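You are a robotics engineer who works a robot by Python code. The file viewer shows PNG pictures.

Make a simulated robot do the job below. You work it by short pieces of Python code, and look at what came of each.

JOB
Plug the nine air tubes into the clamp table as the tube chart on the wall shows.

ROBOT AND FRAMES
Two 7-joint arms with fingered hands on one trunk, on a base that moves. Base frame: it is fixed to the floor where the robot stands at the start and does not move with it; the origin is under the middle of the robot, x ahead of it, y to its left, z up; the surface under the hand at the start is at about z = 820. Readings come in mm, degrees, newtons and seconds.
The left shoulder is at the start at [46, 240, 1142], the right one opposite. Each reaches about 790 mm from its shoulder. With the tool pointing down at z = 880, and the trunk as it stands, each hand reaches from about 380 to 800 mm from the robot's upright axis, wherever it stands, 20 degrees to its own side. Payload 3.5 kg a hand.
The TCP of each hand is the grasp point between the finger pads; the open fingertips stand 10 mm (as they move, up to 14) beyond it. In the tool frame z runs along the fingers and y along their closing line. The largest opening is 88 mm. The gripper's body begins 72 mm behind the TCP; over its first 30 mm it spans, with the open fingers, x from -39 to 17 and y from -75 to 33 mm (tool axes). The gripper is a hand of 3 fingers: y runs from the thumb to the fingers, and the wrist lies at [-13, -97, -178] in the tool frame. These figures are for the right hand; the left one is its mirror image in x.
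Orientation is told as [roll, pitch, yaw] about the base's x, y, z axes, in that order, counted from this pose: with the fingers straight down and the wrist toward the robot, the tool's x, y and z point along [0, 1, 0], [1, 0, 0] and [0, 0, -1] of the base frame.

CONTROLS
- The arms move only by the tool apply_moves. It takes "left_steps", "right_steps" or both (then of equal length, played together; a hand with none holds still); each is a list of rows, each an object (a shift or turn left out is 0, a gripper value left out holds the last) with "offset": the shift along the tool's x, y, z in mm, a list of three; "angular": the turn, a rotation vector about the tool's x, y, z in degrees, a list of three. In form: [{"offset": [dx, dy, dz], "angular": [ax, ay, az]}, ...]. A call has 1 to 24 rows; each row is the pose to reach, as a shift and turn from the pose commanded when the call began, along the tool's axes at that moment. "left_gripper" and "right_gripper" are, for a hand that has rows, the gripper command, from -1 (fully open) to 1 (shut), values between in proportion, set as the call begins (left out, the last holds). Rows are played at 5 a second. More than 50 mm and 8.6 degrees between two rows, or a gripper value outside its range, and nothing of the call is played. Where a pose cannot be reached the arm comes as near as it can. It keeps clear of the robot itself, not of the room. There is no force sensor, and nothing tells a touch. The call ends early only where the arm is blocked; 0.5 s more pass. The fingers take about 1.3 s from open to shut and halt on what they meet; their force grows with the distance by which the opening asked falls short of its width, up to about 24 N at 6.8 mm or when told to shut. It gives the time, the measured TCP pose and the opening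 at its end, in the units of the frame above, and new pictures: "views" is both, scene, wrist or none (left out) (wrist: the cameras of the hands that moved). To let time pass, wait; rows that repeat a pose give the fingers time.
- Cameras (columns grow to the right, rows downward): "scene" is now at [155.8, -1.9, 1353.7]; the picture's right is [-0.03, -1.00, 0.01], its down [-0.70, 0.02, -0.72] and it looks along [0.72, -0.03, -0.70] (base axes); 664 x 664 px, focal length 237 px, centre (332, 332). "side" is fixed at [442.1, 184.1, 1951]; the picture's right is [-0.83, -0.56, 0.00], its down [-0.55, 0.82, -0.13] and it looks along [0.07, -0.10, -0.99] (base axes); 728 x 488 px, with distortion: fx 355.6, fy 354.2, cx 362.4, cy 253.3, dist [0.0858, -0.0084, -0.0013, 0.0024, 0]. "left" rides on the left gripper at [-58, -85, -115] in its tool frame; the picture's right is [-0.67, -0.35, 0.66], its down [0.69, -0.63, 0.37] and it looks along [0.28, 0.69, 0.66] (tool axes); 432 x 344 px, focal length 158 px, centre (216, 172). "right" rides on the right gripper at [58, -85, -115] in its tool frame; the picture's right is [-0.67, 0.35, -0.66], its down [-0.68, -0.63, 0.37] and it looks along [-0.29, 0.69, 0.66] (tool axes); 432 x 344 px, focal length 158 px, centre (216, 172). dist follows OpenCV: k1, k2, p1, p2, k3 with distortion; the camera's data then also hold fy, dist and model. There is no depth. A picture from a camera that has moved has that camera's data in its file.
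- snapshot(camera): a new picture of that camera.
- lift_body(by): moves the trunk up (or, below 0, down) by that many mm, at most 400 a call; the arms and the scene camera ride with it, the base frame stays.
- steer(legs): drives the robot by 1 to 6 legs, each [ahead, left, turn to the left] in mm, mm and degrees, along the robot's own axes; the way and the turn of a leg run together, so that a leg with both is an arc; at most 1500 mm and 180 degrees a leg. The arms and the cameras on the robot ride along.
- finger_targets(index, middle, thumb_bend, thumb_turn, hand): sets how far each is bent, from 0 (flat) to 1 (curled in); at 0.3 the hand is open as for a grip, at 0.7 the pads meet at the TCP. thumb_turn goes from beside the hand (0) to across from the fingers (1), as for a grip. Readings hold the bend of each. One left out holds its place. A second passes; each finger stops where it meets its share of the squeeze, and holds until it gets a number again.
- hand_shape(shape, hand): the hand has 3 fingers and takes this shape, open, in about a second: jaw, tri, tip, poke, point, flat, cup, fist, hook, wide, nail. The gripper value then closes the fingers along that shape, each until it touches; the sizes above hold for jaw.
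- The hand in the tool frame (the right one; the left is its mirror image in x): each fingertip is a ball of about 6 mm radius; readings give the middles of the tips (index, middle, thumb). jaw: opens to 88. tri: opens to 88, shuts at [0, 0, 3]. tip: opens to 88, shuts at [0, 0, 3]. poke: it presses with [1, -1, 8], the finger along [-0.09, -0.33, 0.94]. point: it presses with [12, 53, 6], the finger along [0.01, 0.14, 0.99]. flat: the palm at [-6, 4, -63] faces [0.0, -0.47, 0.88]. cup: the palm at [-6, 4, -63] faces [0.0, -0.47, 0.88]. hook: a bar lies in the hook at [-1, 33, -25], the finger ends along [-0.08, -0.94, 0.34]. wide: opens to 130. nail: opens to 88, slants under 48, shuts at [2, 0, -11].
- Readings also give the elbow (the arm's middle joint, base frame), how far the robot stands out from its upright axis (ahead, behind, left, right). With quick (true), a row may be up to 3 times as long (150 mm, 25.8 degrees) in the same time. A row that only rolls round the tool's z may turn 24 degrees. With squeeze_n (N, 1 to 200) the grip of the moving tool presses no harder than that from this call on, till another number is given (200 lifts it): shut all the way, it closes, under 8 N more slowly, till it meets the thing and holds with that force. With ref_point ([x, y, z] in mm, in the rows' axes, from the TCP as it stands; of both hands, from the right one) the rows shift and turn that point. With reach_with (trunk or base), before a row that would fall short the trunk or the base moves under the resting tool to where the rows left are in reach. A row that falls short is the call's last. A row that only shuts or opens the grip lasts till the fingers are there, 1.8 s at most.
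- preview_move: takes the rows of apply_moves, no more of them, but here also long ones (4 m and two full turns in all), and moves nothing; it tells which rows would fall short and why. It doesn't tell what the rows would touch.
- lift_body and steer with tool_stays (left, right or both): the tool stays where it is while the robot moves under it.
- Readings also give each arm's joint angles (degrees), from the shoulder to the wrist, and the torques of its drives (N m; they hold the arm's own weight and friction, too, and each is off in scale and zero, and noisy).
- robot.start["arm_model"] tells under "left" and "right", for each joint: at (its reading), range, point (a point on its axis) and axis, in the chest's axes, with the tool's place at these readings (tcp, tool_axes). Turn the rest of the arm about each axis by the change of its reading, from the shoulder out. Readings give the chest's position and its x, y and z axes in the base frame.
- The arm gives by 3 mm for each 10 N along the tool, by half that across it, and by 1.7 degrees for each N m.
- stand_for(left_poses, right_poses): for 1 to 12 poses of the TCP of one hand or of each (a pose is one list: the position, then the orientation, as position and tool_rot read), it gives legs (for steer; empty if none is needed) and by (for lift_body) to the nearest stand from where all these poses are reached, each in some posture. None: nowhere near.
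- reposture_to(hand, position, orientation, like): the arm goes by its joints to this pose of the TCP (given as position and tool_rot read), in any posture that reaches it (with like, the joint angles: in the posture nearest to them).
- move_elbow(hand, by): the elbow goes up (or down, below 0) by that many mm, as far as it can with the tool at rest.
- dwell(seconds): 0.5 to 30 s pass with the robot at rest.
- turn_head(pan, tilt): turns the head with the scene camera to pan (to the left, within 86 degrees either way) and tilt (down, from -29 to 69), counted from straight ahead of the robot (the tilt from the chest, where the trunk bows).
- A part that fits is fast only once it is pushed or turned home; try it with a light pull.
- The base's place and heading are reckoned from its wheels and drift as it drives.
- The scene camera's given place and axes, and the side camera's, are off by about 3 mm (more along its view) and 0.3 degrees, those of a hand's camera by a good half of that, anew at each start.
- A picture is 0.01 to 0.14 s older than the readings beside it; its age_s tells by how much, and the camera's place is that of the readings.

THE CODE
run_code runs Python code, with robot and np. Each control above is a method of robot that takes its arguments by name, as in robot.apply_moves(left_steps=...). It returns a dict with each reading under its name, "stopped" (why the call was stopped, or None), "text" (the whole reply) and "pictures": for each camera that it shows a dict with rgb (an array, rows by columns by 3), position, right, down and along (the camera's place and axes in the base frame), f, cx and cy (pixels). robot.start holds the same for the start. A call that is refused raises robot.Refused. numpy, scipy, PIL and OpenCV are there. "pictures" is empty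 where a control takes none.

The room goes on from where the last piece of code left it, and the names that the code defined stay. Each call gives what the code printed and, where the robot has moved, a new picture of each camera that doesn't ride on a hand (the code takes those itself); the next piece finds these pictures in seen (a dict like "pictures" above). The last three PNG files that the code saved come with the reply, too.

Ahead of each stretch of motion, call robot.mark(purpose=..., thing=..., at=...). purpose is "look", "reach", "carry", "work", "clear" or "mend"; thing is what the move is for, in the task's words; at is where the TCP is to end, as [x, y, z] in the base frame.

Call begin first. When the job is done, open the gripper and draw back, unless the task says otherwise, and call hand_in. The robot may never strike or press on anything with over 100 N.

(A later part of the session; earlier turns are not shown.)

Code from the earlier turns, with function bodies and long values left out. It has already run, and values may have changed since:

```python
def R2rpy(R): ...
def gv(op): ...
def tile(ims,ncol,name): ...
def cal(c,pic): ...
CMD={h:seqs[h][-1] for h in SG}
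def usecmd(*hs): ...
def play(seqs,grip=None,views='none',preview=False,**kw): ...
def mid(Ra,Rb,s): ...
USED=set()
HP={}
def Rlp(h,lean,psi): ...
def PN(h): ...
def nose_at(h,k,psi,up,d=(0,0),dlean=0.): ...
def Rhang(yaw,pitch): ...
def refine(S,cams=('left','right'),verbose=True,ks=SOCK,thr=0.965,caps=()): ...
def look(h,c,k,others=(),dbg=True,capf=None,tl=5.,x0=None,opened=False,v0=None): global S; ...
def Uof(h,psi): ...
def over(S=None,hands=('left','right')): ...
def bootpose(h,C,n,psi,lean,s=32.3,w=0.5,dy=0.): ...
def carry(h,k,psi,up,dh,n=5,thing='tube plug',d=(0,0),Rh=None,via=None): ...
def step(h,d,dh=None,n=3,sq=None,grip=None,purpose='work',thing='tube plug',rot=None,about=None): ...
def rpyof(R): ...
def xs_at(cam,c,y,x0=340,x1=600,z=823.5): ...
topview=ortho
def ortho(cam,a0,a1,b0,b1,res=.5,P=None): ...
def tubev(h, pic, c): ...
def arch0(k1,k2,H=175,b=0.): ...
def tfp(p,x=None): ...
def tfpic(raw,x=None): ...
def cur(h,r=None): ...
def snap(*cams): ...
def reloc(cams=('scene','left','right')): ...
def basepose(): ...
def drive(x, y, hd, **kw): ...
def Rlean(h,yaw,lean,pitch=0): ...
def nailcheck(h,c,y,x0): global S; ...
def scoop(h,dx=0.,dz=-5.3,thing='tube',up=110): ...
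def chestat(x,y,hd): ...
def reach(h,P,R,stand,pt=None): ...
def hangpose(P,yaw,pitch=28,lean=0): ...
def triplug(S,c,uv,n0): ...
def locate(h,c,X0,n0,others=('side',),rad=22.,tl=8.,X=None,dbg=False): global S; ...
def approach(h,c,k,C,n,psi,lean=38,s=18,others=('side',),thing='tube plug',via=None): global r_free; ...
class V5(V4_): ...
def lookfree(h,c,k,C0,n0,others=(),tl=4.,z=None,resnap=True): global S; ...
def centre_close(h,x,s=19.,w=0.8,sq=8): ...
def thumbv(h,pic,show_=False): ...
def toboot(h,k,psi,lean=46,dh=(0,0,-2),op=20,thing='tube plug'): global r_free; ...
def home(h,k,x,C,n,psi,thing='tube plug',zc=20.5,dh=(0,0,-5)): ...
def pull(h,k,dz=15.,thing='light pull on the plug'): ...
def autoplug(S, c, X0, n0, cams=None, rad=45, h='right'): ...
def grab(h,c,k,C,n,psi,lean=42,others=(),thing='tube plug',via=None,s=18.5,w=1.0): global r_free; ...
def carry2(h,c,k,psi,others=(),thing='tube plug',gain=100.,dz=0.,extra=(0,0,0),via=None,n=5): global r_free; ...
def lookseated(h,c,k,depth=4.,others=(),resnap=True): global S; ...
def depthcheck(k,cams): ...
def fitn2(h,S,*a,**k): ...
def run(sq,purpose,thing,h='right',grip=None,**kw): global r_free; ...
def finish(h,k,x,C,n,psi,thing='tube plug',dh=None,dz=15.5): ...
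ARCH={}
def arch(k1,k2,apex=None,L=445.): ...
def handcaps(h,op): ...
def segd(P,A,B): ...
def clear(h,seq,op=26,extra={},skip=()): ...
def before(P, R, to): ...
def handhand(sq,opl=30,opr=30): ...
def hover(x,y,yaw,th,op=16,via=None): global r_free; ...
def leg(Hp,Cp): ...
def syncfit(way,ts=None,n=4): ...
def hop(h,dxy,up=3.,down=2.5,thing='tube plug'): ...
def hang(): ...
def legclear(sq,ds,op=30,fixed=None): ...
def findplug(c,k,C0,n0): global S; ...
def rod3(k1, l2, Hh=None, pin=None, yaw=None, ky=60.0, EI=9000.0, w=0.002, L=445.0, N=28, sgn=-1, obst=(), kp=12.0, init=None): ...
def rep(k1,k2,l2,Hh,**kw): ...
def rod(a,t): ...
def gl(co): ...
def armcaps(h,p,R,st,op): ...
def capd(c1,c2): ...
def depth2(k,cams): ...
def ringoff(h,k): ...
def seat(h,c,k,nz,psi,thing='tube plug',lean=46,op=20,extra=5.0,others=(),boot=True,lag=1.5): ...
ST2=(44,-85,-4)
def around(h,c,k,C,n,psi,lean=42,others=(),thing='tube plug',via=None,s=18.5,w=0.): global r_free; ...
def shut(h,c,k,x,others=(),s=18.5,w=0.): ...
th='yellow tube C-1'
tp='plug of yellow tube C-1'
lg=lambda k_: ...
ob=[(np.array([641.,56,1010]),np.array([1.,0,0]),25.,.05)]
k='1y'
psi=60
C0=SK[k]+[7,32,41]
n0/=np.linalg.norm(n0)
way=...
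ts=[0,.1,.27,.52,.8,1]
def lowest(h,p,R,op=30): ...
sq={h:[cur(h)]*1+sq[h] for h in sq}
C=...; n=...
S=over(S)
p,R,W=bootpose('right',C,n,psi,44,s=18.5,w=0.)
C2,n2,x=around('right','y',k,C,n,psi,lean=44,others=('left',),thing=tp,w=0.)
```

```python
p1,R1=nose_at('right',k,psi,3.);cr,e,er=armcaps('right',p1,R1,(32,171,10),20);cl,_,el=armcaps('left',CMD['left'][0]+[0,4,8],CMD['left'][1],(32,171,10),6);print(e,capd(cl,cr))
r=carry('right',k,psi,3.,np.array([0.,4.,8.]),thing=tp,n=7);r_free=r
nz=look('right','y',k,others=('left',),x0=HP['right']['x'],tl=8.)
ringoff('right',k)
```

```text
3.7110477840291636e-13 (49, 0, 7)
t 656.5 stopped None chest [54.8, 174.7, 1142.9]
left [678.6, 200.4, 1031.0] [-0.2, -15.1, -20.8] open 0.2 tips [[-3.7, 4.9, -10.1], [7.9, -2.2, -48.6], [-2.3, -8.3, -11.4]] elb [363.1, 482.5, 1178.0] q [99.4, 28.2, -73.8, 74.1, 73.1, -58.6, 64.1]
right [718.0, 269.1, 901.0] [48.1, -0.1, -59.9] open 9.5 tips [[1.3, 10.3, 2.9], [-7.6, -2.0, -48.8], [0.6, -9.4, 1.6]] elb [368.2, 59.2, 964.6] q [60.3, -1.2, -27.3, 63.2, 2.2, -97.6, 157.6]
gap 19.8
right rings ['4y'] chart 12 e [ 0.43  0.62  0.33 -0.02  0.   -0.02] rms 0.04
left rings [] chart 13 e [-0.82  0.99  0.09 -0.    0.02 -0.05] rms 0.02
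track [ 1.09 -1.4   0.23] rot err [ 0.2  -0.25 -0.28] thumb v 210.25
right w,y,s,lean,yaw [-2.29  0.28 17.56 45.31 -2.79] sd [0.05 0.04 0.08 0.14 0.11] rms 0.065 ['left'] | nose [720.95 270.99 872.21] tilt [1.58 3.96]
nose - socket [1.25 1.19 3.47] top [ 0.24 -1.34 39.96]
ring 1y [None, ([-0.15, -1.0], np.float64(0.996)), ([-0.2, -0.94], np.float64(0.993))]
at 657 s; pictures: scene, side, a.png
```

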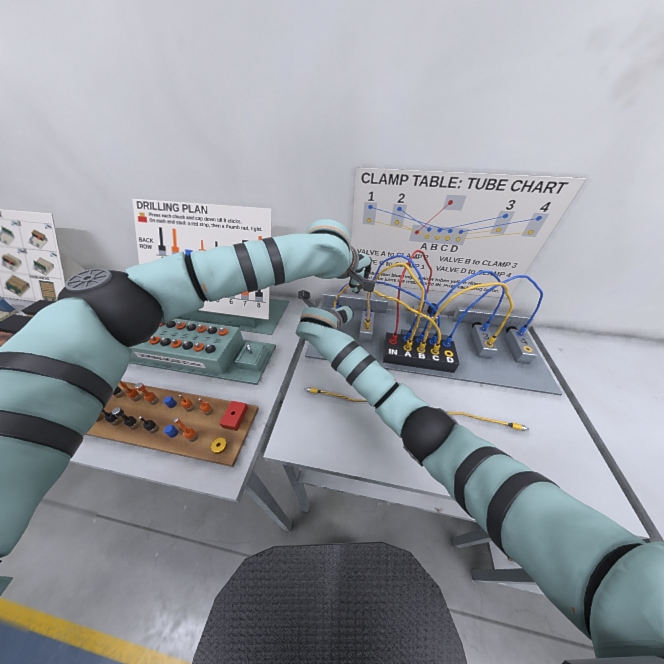

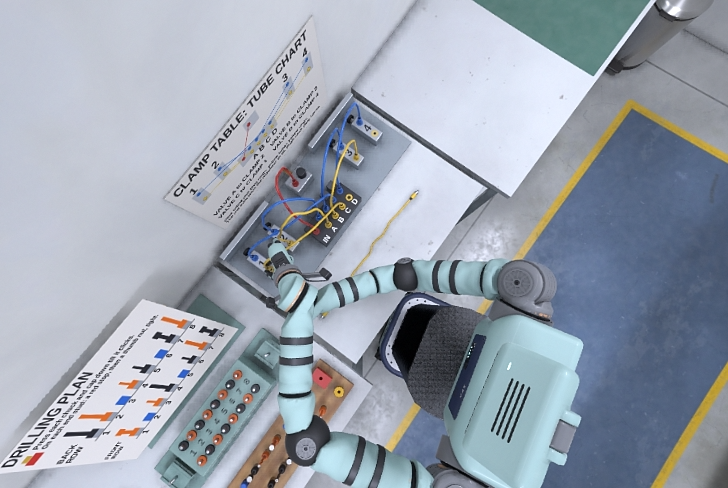

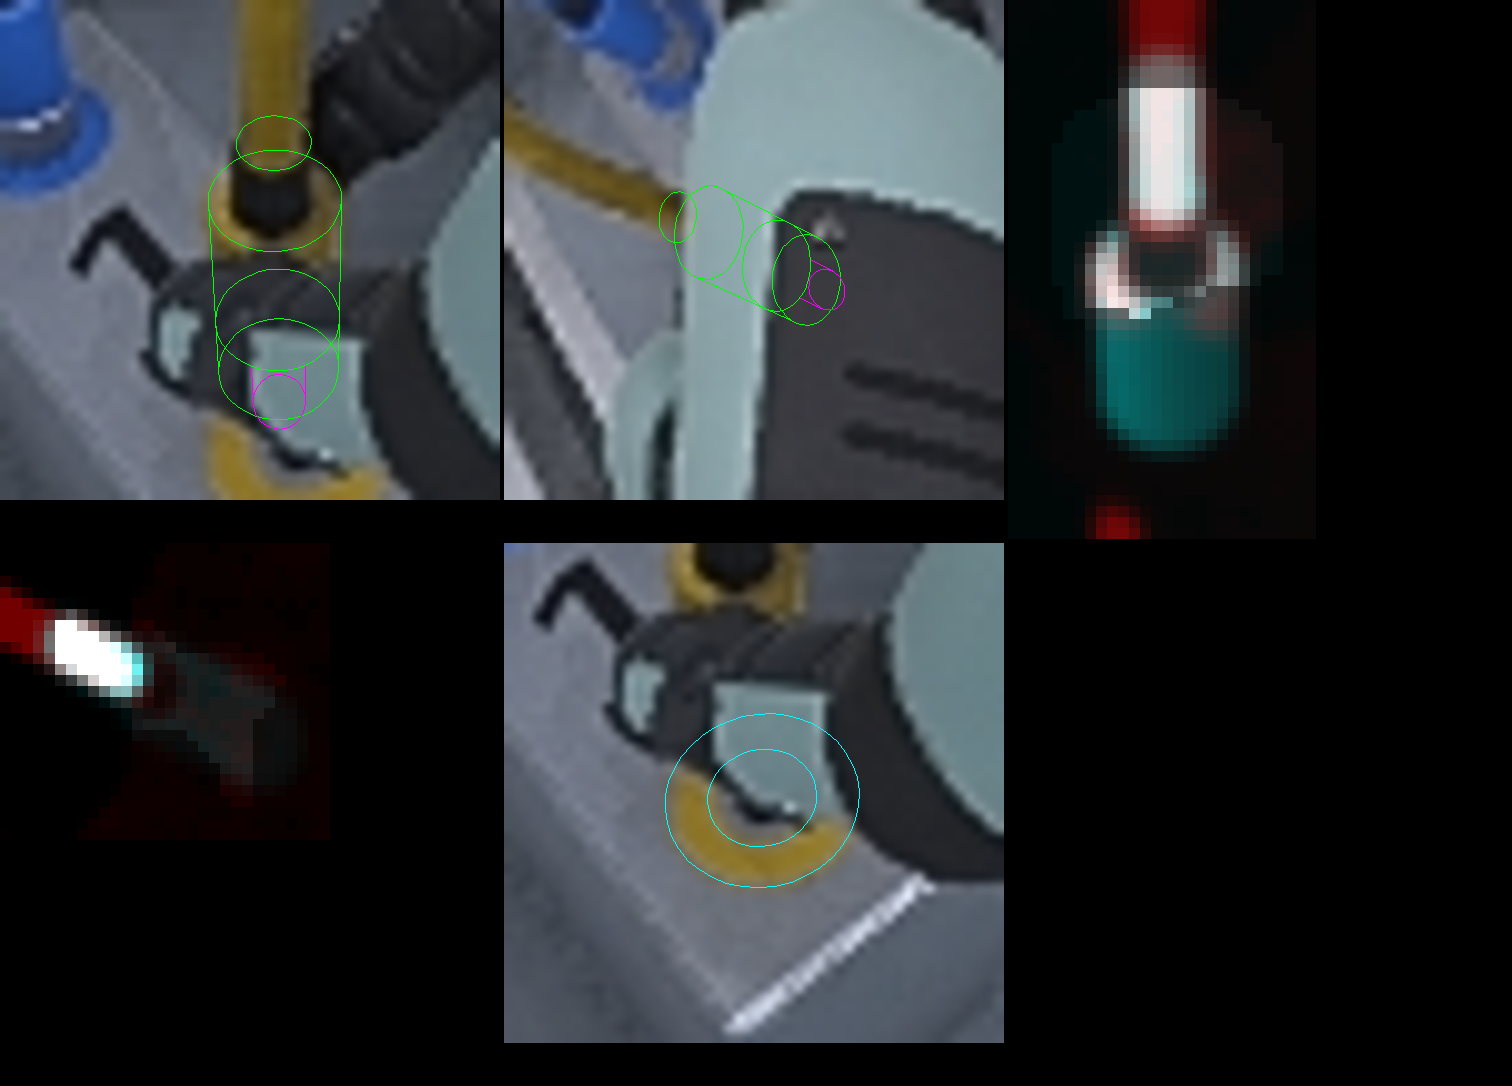

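```python
nzr=look('right','y',k,others=(),x0=HP['right']['x'],tl=8.)
d=-(np.array(nz[:2])+np.array(nzr[:2]))/2+np.array([-.17,-.97]);print(d)
r=step('right',[d[0],d[1],-.5],dh=[d[0]*.5,0,-.5],n=2,purpose='carry',thing=tp);r_free=r
nz=look('right','y',k,others=(),x0=HP['right']['x'],tl=8.)
ro=ringoff('right',k)
```

```text
right rings ['4y'] chart 12 e [ 0.42  0.62  0.32 -0.02  0.   -0.02] rms 0.04
track [ 1.09 -1.39  0.22] rot err [ 0.2  -0.25 -0.28] thumb v 210.24
right w,y,s,lean,yaw [-2.33  0.2  17.25 46.46 -0.01] sd [0.05 0.04 0.15 0.14 0.32] rms 0.059 [] | nose [722.02 270.14 872.48] tilt [3.97 2.12]
nose - socket [2.32 0.34 3.73] top [-0.22 -1.02 40.21]
[-2.  -1.7]
t 657.4 None pos [715.1, 267.4, 900.1] cmd [717.1 269.  901.4] F [0.7 0.3 0.4] gap 19.6 [[1.2, 9.7, 3.0], [-7.6, -2.0, -48.8], [0.7, -9.9, 2.6]]
right rings [] chart 12 e [ 0.94  0.32  0.03 -0.05 -0.01 -0.14] rms 0.04
track [ 0.82 -1.27  0.13] rot err [ 0.28 -0.37 -0.26] thumb v 210.05
right w,y,s,lean,yaw [-1.72  0.42 17.81 45.09  0.16] sd [0.05 0.04 0.16 0.2  0.33] rms 0.06 [] | nose [720.01 268.3  871.37] tilt [2.99 1.38]
nose - socket [ 0.3  -1.5   2.62] top [-1.61 -2.38 39.16]
ring 1y [None, None, ([-0.13, -0.84], np.float64(0.994))]
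at 657 s; pictures: scene, side, a.png
```

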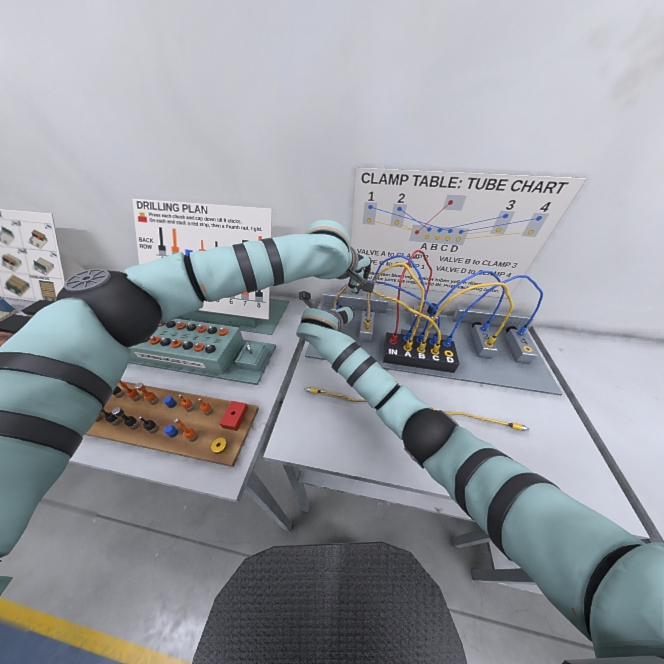

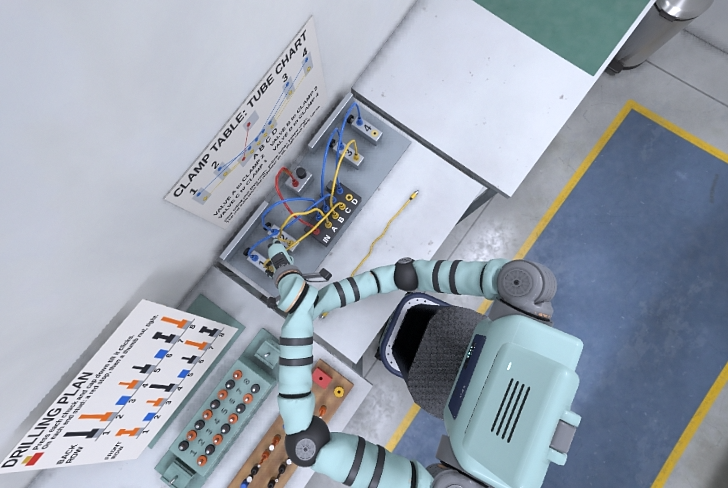

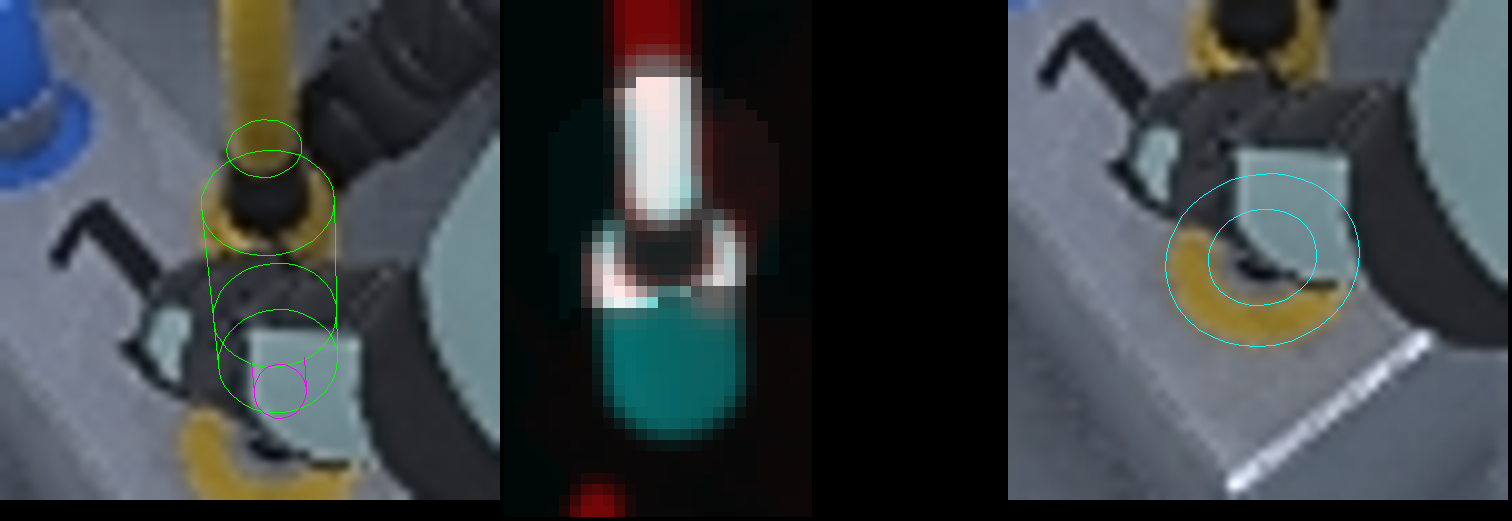

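```python
ok=seat('right','y',k,np.array([.1,-.3,2.7]),psi,thing=tp)
if ok: C,n,x=lookseated('right','y',k)
```

```text
t 658.6 F [-1.1 -0.6  5.1] gap 19.6
right rings [] chart 13 e [ 1.27  0.79  0.32  0.02 -0.02 -0.12] rms 0.04
track [ 0.19 -1.72  1.29] rot err [ 0.3  -0.43 -0.23] thumb v 209.14
right w,y,s,lean,yaw [-0.68  1.44 16.89 44.87 -1.55] sd [0.06 0.04 0.14 0.2  0.34] rms 0.057 [] | nose [720.17 268.42 865.82] tilt [1.99 2.76]
nose - socket [ 0.47 -1.37 -2.93] top [-0.81 -3.14 33.6 ]
start tilt -0.5
centre [719.55 269.62 892.1 ] dir [ 0.    0.01 -1.  ] nose [719.64 269.84 864.51] sd [0.09 0.07 0.19 0.15 0.2 ] rms 0.07 ['right']
nose-socket [-0.1  0.  -4.2] boot [-0.2 -0.3 38.4] pinch [ 0.2 -1.  38.5] track [ 0.7 -0.7 -0.5]
w,y,s,lean,yaw [-0.  -0.8 32.5 45.7 -0.2]
at 660 s; pictures: scene, side, a.png
```

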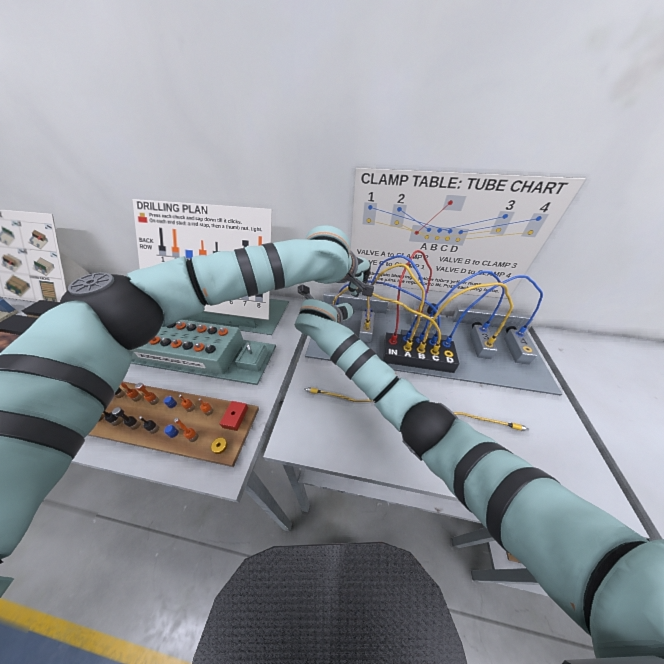

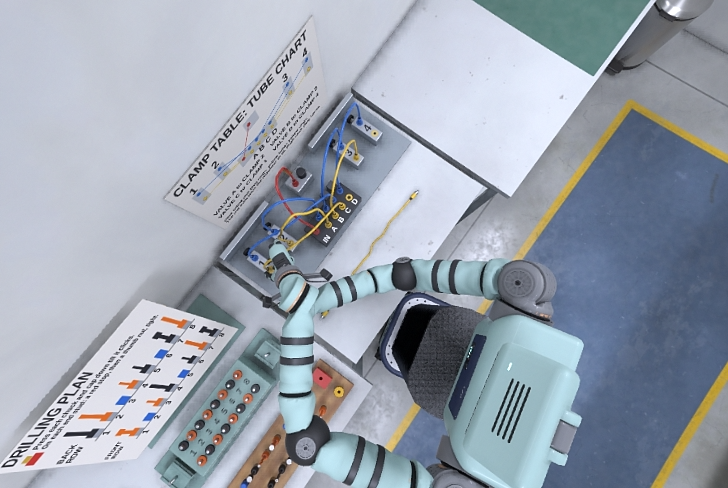

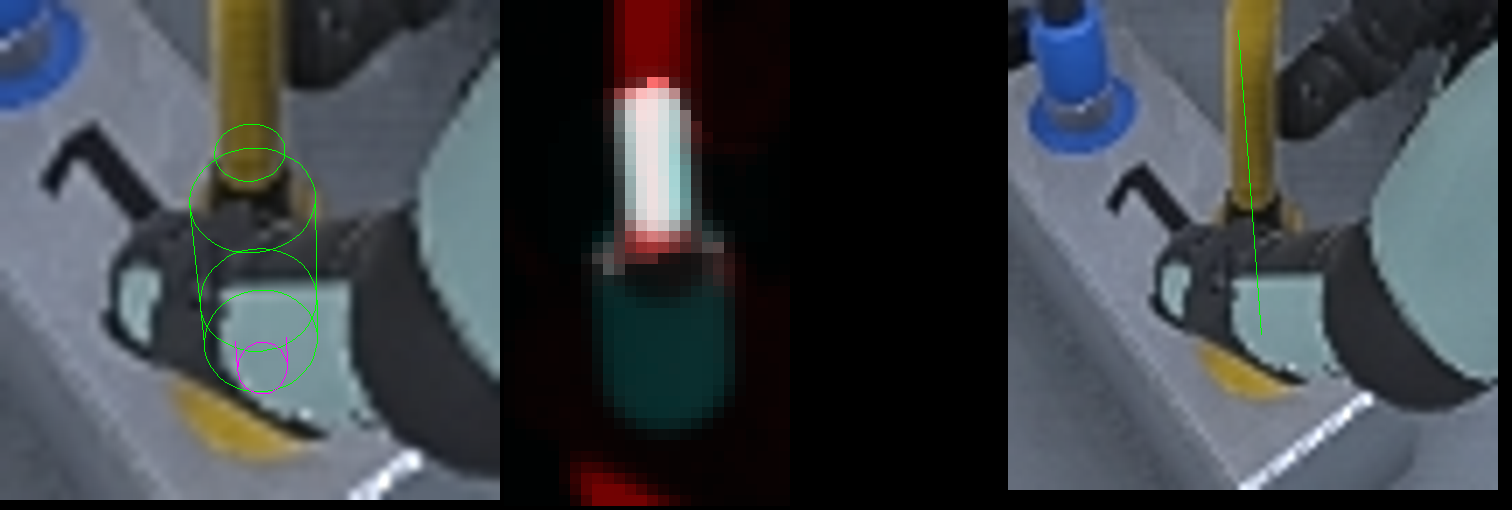

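```python
x=np.array(x,float);x[1]-=.6
ok=finish('right',k,x,C,n,psi,thing=tp)
print(ok)
```

```text
closed 661.6 0.1 15.1 [[1.7, 7.0, 3.8], [-6.1, -3.4, -43.7], [0.4, -8.0, 3.0]]
t 664.0 None pos [713.2, 270.0, 897.4] cmd [716.5 269.8 891.9] F [-1.8 -0.  16.5] gap 15.2 [[0.9, 8.2, 4.4], [-6.8, -2.2, -48.8], [2.4, -6.9, 2.9]]
pinch [-2.5 -0.4 28.8] thumb v 205.9 F [-2.2  0.  16.1] gap 15.2
t 665.2 None pos [715.0, 268.5, 902.1] cmd [716.3 269.6 907.4] F [-0.3  0.5 -9.9] gap 15.4 [[0.9, 8.2, 4.4], [-6.8, -2.2, -48.8], [0.6, -7.1, 3.0]]
pinch [-0.1 -0.1 32.2] thumb v 206.1 F [-0.   0.6 -9.7] gap 15.4
True
at 665 s; pictures: scene, side, a.png
```

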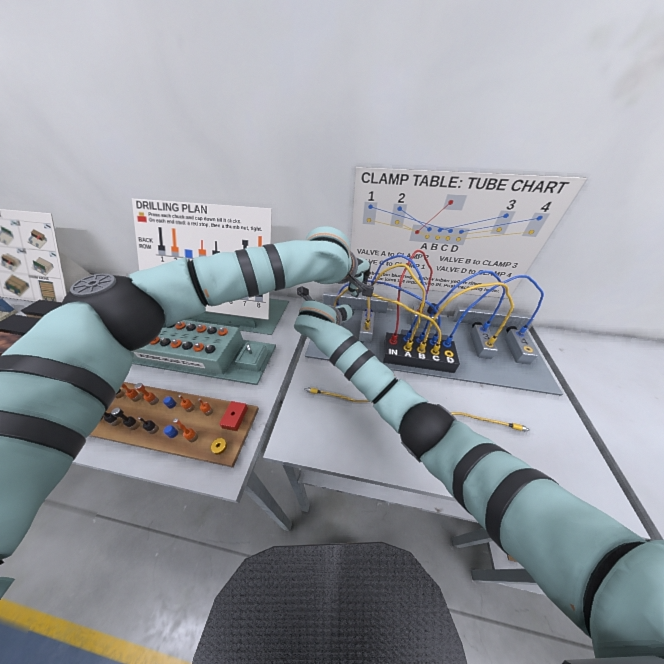

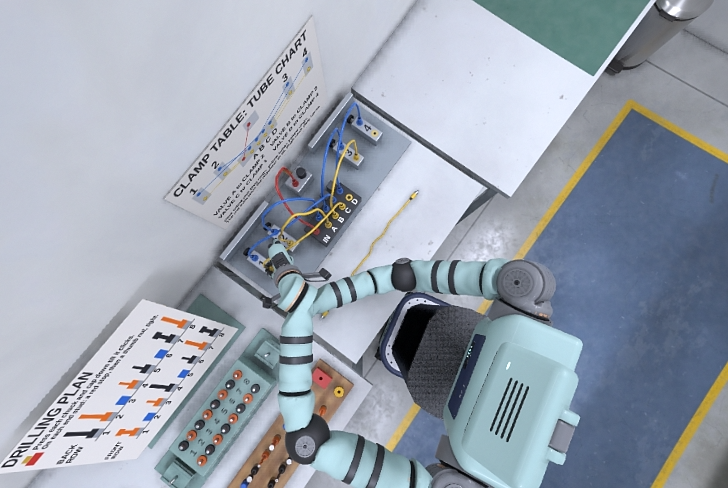

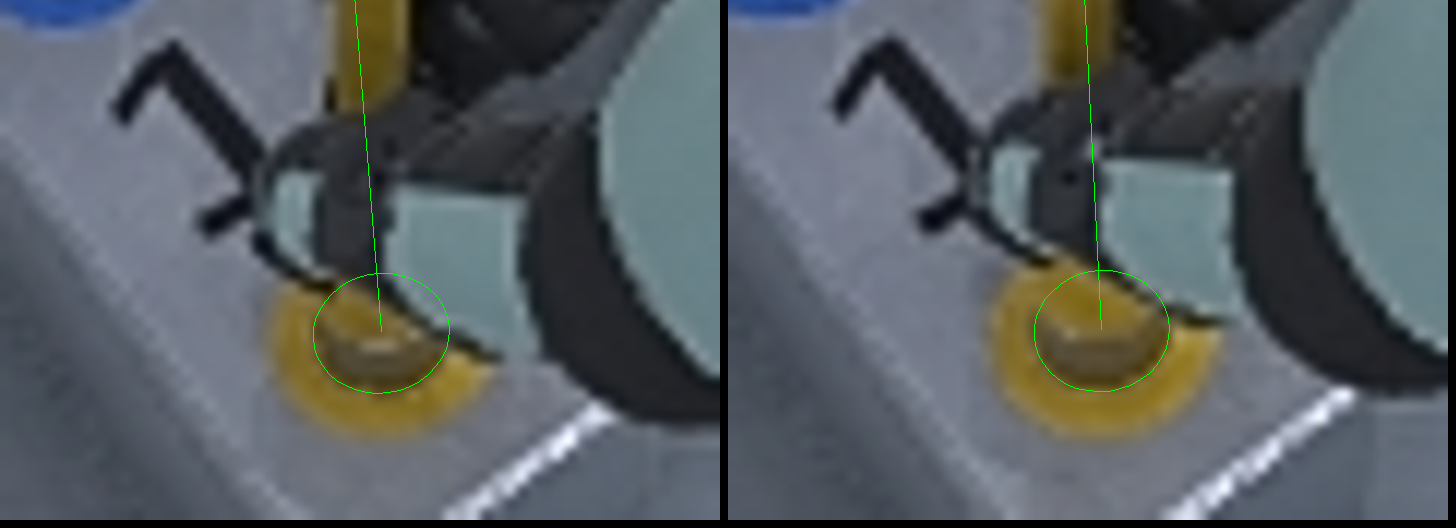

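```python
USED.add('1y')
a,b=rep('Cy','1y',166,hang(),yaw=-21,kp=3000,ky=3000,obst=ob)
ARCH['Cy']=np.vstack([lg('Cy'),b['P'][:-1],lg('1y')[::-1]])
usecmd('left','right')
pL,RL=cur('left');pR,RR=cur('right');U=Uof('right',60);zL=RL[:,2]
for P in ((515,10,975),(520,0,990),(510,24,950),(508,24,828)): print(P,reach('left',P,Rhang(4,3),ST2,pt=PN('left')))
PLa=hangpose((517,8,980),4,3);PRa=(np.array([535,-300,985.]),Rlp('right',42,35))
pLb,RLb=before(*PLa,ST2);pRb,RRb=before(*PRa,ST2);print(pLb,R2rpy(RLb),pRb,R2rpy(RRb))
way={'left':[(pL-34*zL+[-3,0,0],RL),(np.array([590,275,1075.]),mid(RL,RLb,.4)),(pLb,RLb)],
     'right':[(pR-26*U+[0,0,8],RR),(np.array([615,195,930.]),mid(RR,RRb,.4)),(pRb,RRb)]}
ts=[0,.2,.55,1]
sq=syncfit(way,ts,10);sq={h:[cur(h)]*2+sq[h] for h in sq};print(len(sq['left']))
print(play(sq,preview=True)['text'][:300])
clear('left',sq['left'],32);clear('right',sq['right'],26);handhand(sq,32,26)
for i in range(len(sq['left'])):
    cl,e1,el=armcaps('left',*sq['left'][i],(32,171,10),32);cr,e2,er=armcaps('right',*sq['right'][i],(32,171,10),26);print(i,sq['left'][i][0].round(0),sq['right'][i][0].round(0),capd(cl,cr))
```

```text
Cy > 1y l2 166 H [ 678.6  200.2 1029. ] free: plug-socket [ 2. 42. 33.] n [0.15, 0.39] | pinned tilt [ 3. -7.] Fp [-0.3 -0.7  1.5] FH [ 0.5  1.1 -0.1]
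(515, 10, 975) (0.0, 352, 9)
(520, 0, 990) (0.0, 359, 5)
(510, 24, 950) (0.0, 344, 18)
(508, 24, 828) (0.0, 374, 31)
[469.7 378.5 968.9] [ 0.  -3.  18.1] [561.1  82.3 985. ] [ 48.    0.  -20.9]
13
every row is in reach
left fingertips at the last pose, as now bent (base frame): [[473.0, 381.0, 978.0], [460.0, 389.0, 1017.0], [459.0, 378.0, 979.0]]
right fingertips at the last pose, as now bent (base frame): [[567.0, 82.0, 980.0], [542.0, 44.0, 1009.0], [553.0, 87.0, 980.0]]
left clearance (mm,row,part) {'R': (91.3, 0.3, 4), 'Ab': (56.0, 0.3, 4), 'Ay': (6.0, 0.3, 3), 'Bb': (171.3, 0.3, 2), 'Cb': (15.7, 0.3, 3), 'Db': (241.3, 0.3, 3), 'By': (171.4, 0.3, 4), 'Cy': (10.5, 3, 0)}
right clearance (mm,row,part) {'R': (62.0, 9, 4), 'Ab': (73.2, 0.3, 4), 'Ay': (32.5, 5, 4), 'Bb': (104.5, 13, 4), 'Cb': (42.8, 0.3, 2), 'Db': (140.5, 13, 6), 'By': (74.1, 13, 4), 'Cy': (5.9, 0.3, 0)}
hand-hand (18.6, 6, 1, 9)
0 [ 680.  197. 1020.] [716. 270. 907.] (25, 0, 7)
1 [ 680.  197. 1020.] [716. 270. 907.] (25, 0, 7)
2 [ 679.  197. 1032.] [711. 267. 910.] (32, 0, 7)
3 [ 672.  199. 1048.] [699. 260. 914.] (42, 0, 7)
4 [ 661.  206. 1059.] [682. 249. 918.] (43, 1, 8)
5 [ 638.  227. 1067.] [657. 232. 922.] (29, 1, 9)
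6 [ 611.  255. 1073.] [631. 212. 926.] (19, 1, 9)
7 [ 585.  280. 1075.] [612. 191. 931.] (46, 1, 9)
8 [ 559.  303. 1065.] [596. 168. 940.] (82, 9, 9)
9 [ 532.  326. 1045.] [582. 143. 952.] (96, 9, 9)
10 [ 504.  350. 1014.] [571. 117. 966.] (127, 9, 9)
11 [481. 369. 985.] [564.  94. 978.] (168, 9, 9)
12 [470. 379. 969.] [561.  82. 985.] (192, 9, 9)
at 665 s; pictures: scene, side
```

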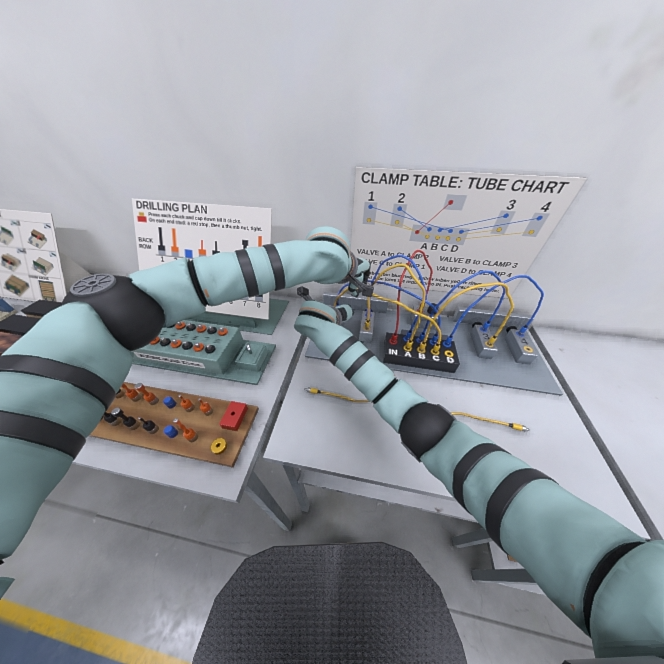

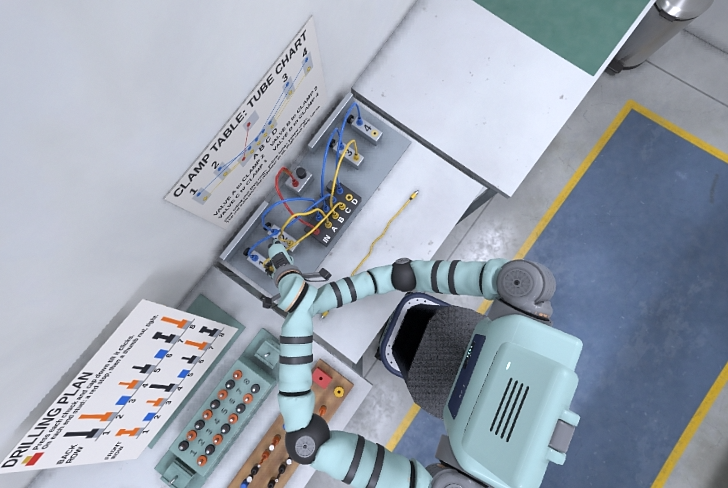

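```python
usecmd('left','right')
way['left'][0]=(pL-40*zL+[-2,0,0],RL);way['left'][1]=(np.array([598,278,1095.]),mid(RL,RLb,.4))
sq=syncfit(way,ts,12);sq={h:[cur(h)]*2+sq[h] for h in sq};print(len(sq['left']))
clear('left',sq['left'],32);hh=handhand(sq,32,26)
r=run(sq,'clear',th,h='left',grip={'right':gv(26),'left':gv(32)},squeeze_n=200)
S=snap('scene','side','left','right');refine(S,['left','right','scene'],verbose=False)
ims=[]
for k_ in('Cy','1y','By','Ay','2y'):
    d_,im=depth2(k_,['scene','left','right']);print(k_,d_);ims+=im
tile(ims,6,'a.png')
S=over(S)
```

```text
14
left clearance (mm,row,part) {'R': (91.3, 0.3, 4), 'Ab': (56.0, 0.3, 4), 'Ay': (6.0, 0.3, 3), 'Bb': (171.3, 0.3, 2), 'Cb': (15.7, 0.3, 3), 'Db': (241.3, 0.3, 3), 'By': (171.4, 0.3, 4), 'Cy': (10.4, 3, 0)}
hand-hand (24.6, 0, 0, 7)
t 669.6 stopped None chest [54.2, 175.3, 1141.8]
left [466.8, 383.1, 967.9] [-0.2, -2.9, 18.1] open 31.7 tips [[-0.1, 22.3, -11.4], [7.6, -3.7, -38.8], [-1.2, -22.7, -11.1]] elb [275.0, 630.8, 1222.0] q [101.1, 62.2, -89.4, 131.2, 83.1, -97.6, 135.4]
right [558.4, 80.6, 981.9] [48.2, -0.2, -21.0] open 26.7 tips [[-0.9, 19.1, 3.7], [-8.4, -3.3, -40.1], [0.2, -19.1, 3.0]] elb [280.9, -190.9, 904.8] q [24.5, 35.4, -6.1, 134.8, 55.4, -98.6, 116.4]
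left gap 45.0
centre [651.73 -16.01 869.3 ] dir [-0. -0. -1.] nose [651.73 -16.01 841.7 ] sd [0.02 0.02 0.46 0.03 0.03] rms 0.061 ['scene']
Cy 0.5
centre [719.72 269.75 887.54] dir [-0.  0. -1.] nose [719.71 269.75 859.94] sd [0.02 0.02 0.12 0.03 0.03] rms 0.072 ['scene', 'left', 'right']
1y 18.8
not seen
By 18.0
centre [654.23  55.93 885.21] dir [ 0.  0. -1.] nose [654.23  55.94 857.61] sd [0.02 0.02 0.28 0.05 0.05] rms 0.097 ['scene', 'right']
Ay 16.5
centre [716.19 169.8  886.07] dir [ 0.  0. -1.] nose [716.2  169.81 858.47] sd [0.01 0.01 0.07 0.03 0.03] rms 0.061 ['scene', 'left', 'right']
2y 17.3
at 670 s; pictures: scene, side, a.png, b.png
```

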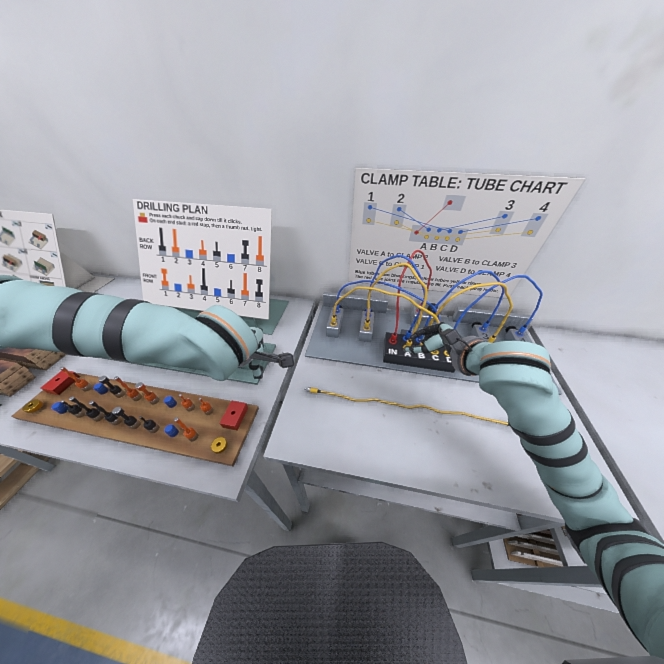

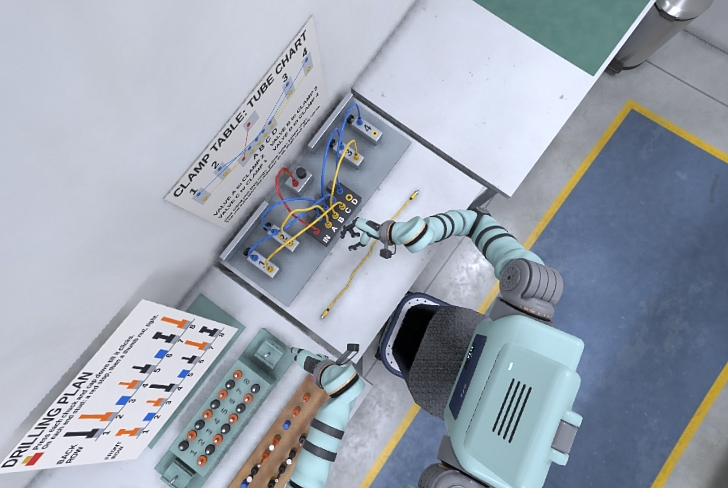

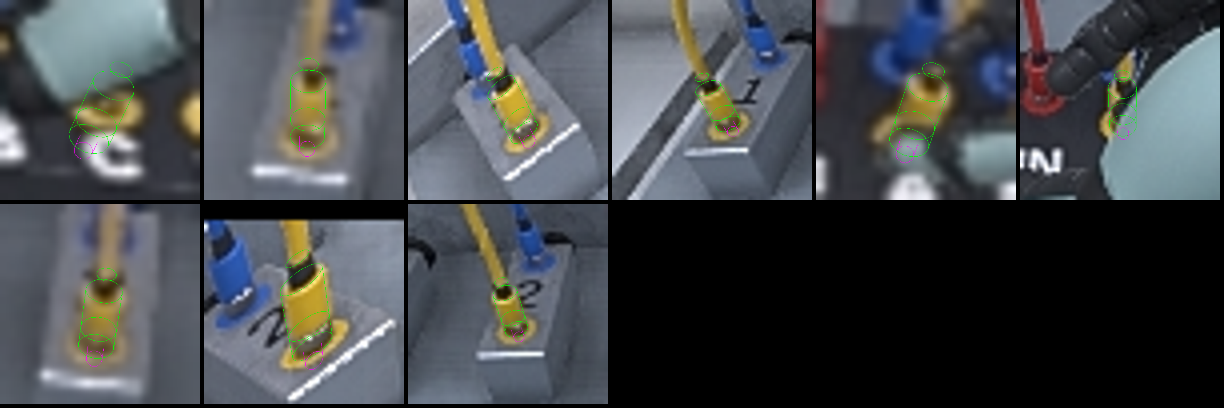

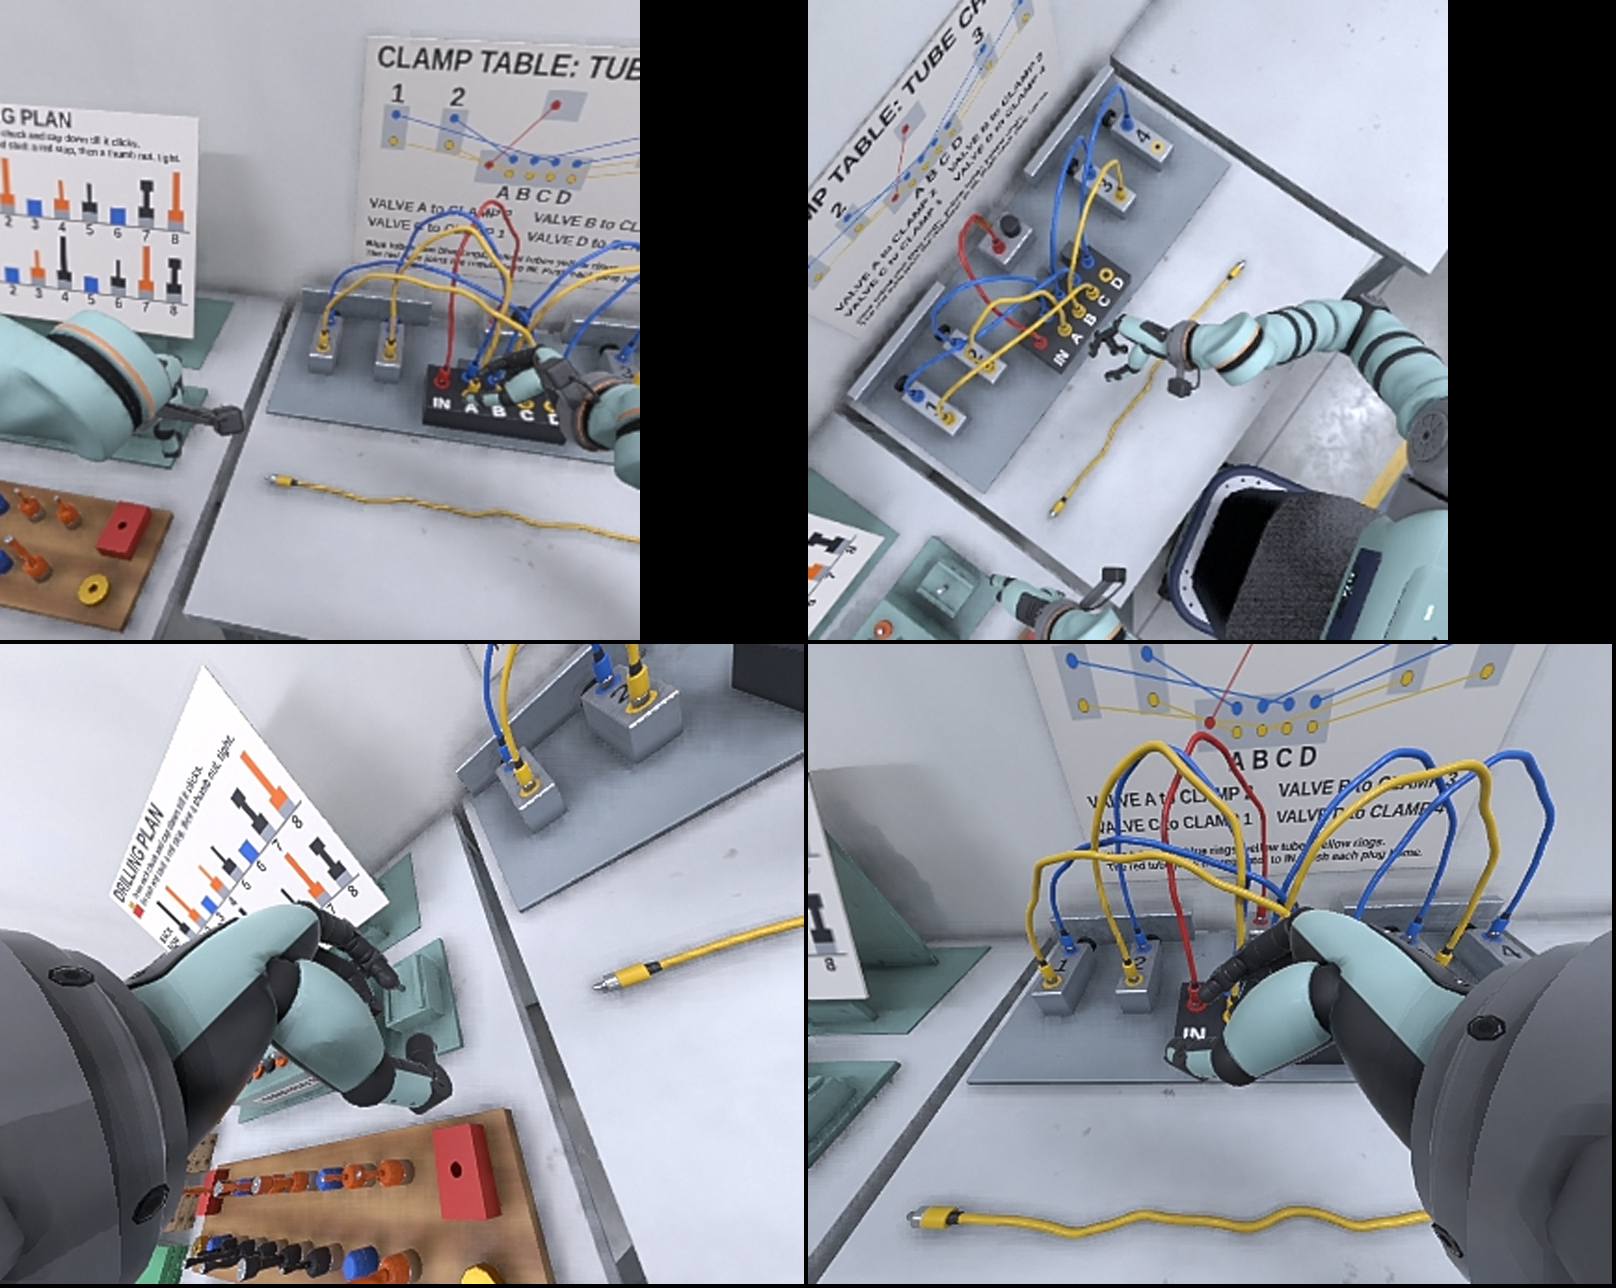

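```python
th='yellow tube D-4';tp='plug of yellow tube D-4'
robot.mark(purpose='reach',thing=th,at=[float(v) for v in PLa[0]])
r=drive(*ST2)
reloc()
print(basepose(),hang().round(1),cur('right')[0].round(1))
S=snap('scene','side','left','right');refine(S,['left','right','scene'])
ims=[]
for k_ in('Cy','By','3y'):
    d_,im=depth2(k_,['scene','left','right']);print(k_,d_);ims+=im
tile(ims,6,'c.png')
cam=cal('left',S['left'])
for y in (45,36,30,24,18,10,0): print(y,xs_at(cam,'y',y,470,560),xs_at(cal('scene',S['scene']),'y',y,470,560))
tile([topview(cal('scene',S['scene']),440,600,-260,340,z=826),topview(cam,440,600,-260,340,z=826)],1,'a.png')
S=over(S)
```

```text
None 671.9 [47.7, -81.5, -3.8]
TF [1.3 1.2 0.1] {'scene': 2, 'left': 18, 'right': 9} rms px 0.33
(array([ 49.1, -81.4]), np.float64(-3.709316103693396)) [518.   13.3 979.9] [ 532.9 -301.4  982.1]
left rings ['4y', 'Dy'] chart 16 e [-0.58  0.26  0.52  0.02 -0.06  0.02] rms 0.03
right rings ['4y', 'Dy'] chart 7 e [-0.26  0.34 -0.61  0.02  0.01 -0.03] rms 0.11
scene rings ['4y', 'Dy'] chart 0 e [-0.01 -0.24  0.1  -0.05 -0.01 -0.01] rms 0.0
centre [651.67 -15.94 887.27] dir [ 0. -0. -1.] nose [651.68 -15.95 859.67] sd [0.02 0.02 0.12 0.04 0.04] rms 0.08 ['scene', 'left', 'right']
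Cy 18.5
centre [652.97  20.   887.17] dir [ 0. -0. -1.] nose [652.97  19.99 859.57] sd [0.02 0.02 0.18 0.04 0.04] rms 0.075 ['scene', 'left']
By 18.4
centre [ 704.4  -170.    887.26] dir [ 0.  0. -1.] nose [ 704.4  -169.99  859.66] sd [0.02 0.02 0.11 0.03 0.03] rms 0.067 ['scene', 'left', 'right']
3y 18.5
45 [502.3] [502.1]
36 [505.4] [505.3]
30 [507.2] [507.2]
24 [508.1] [508.2]
18 [508.2] [508.3]
10 [507.5] [507.7]
0 [505.4] [505.4]
at 672 s; pictures: scene, side, c.png, a.png, b.png
```

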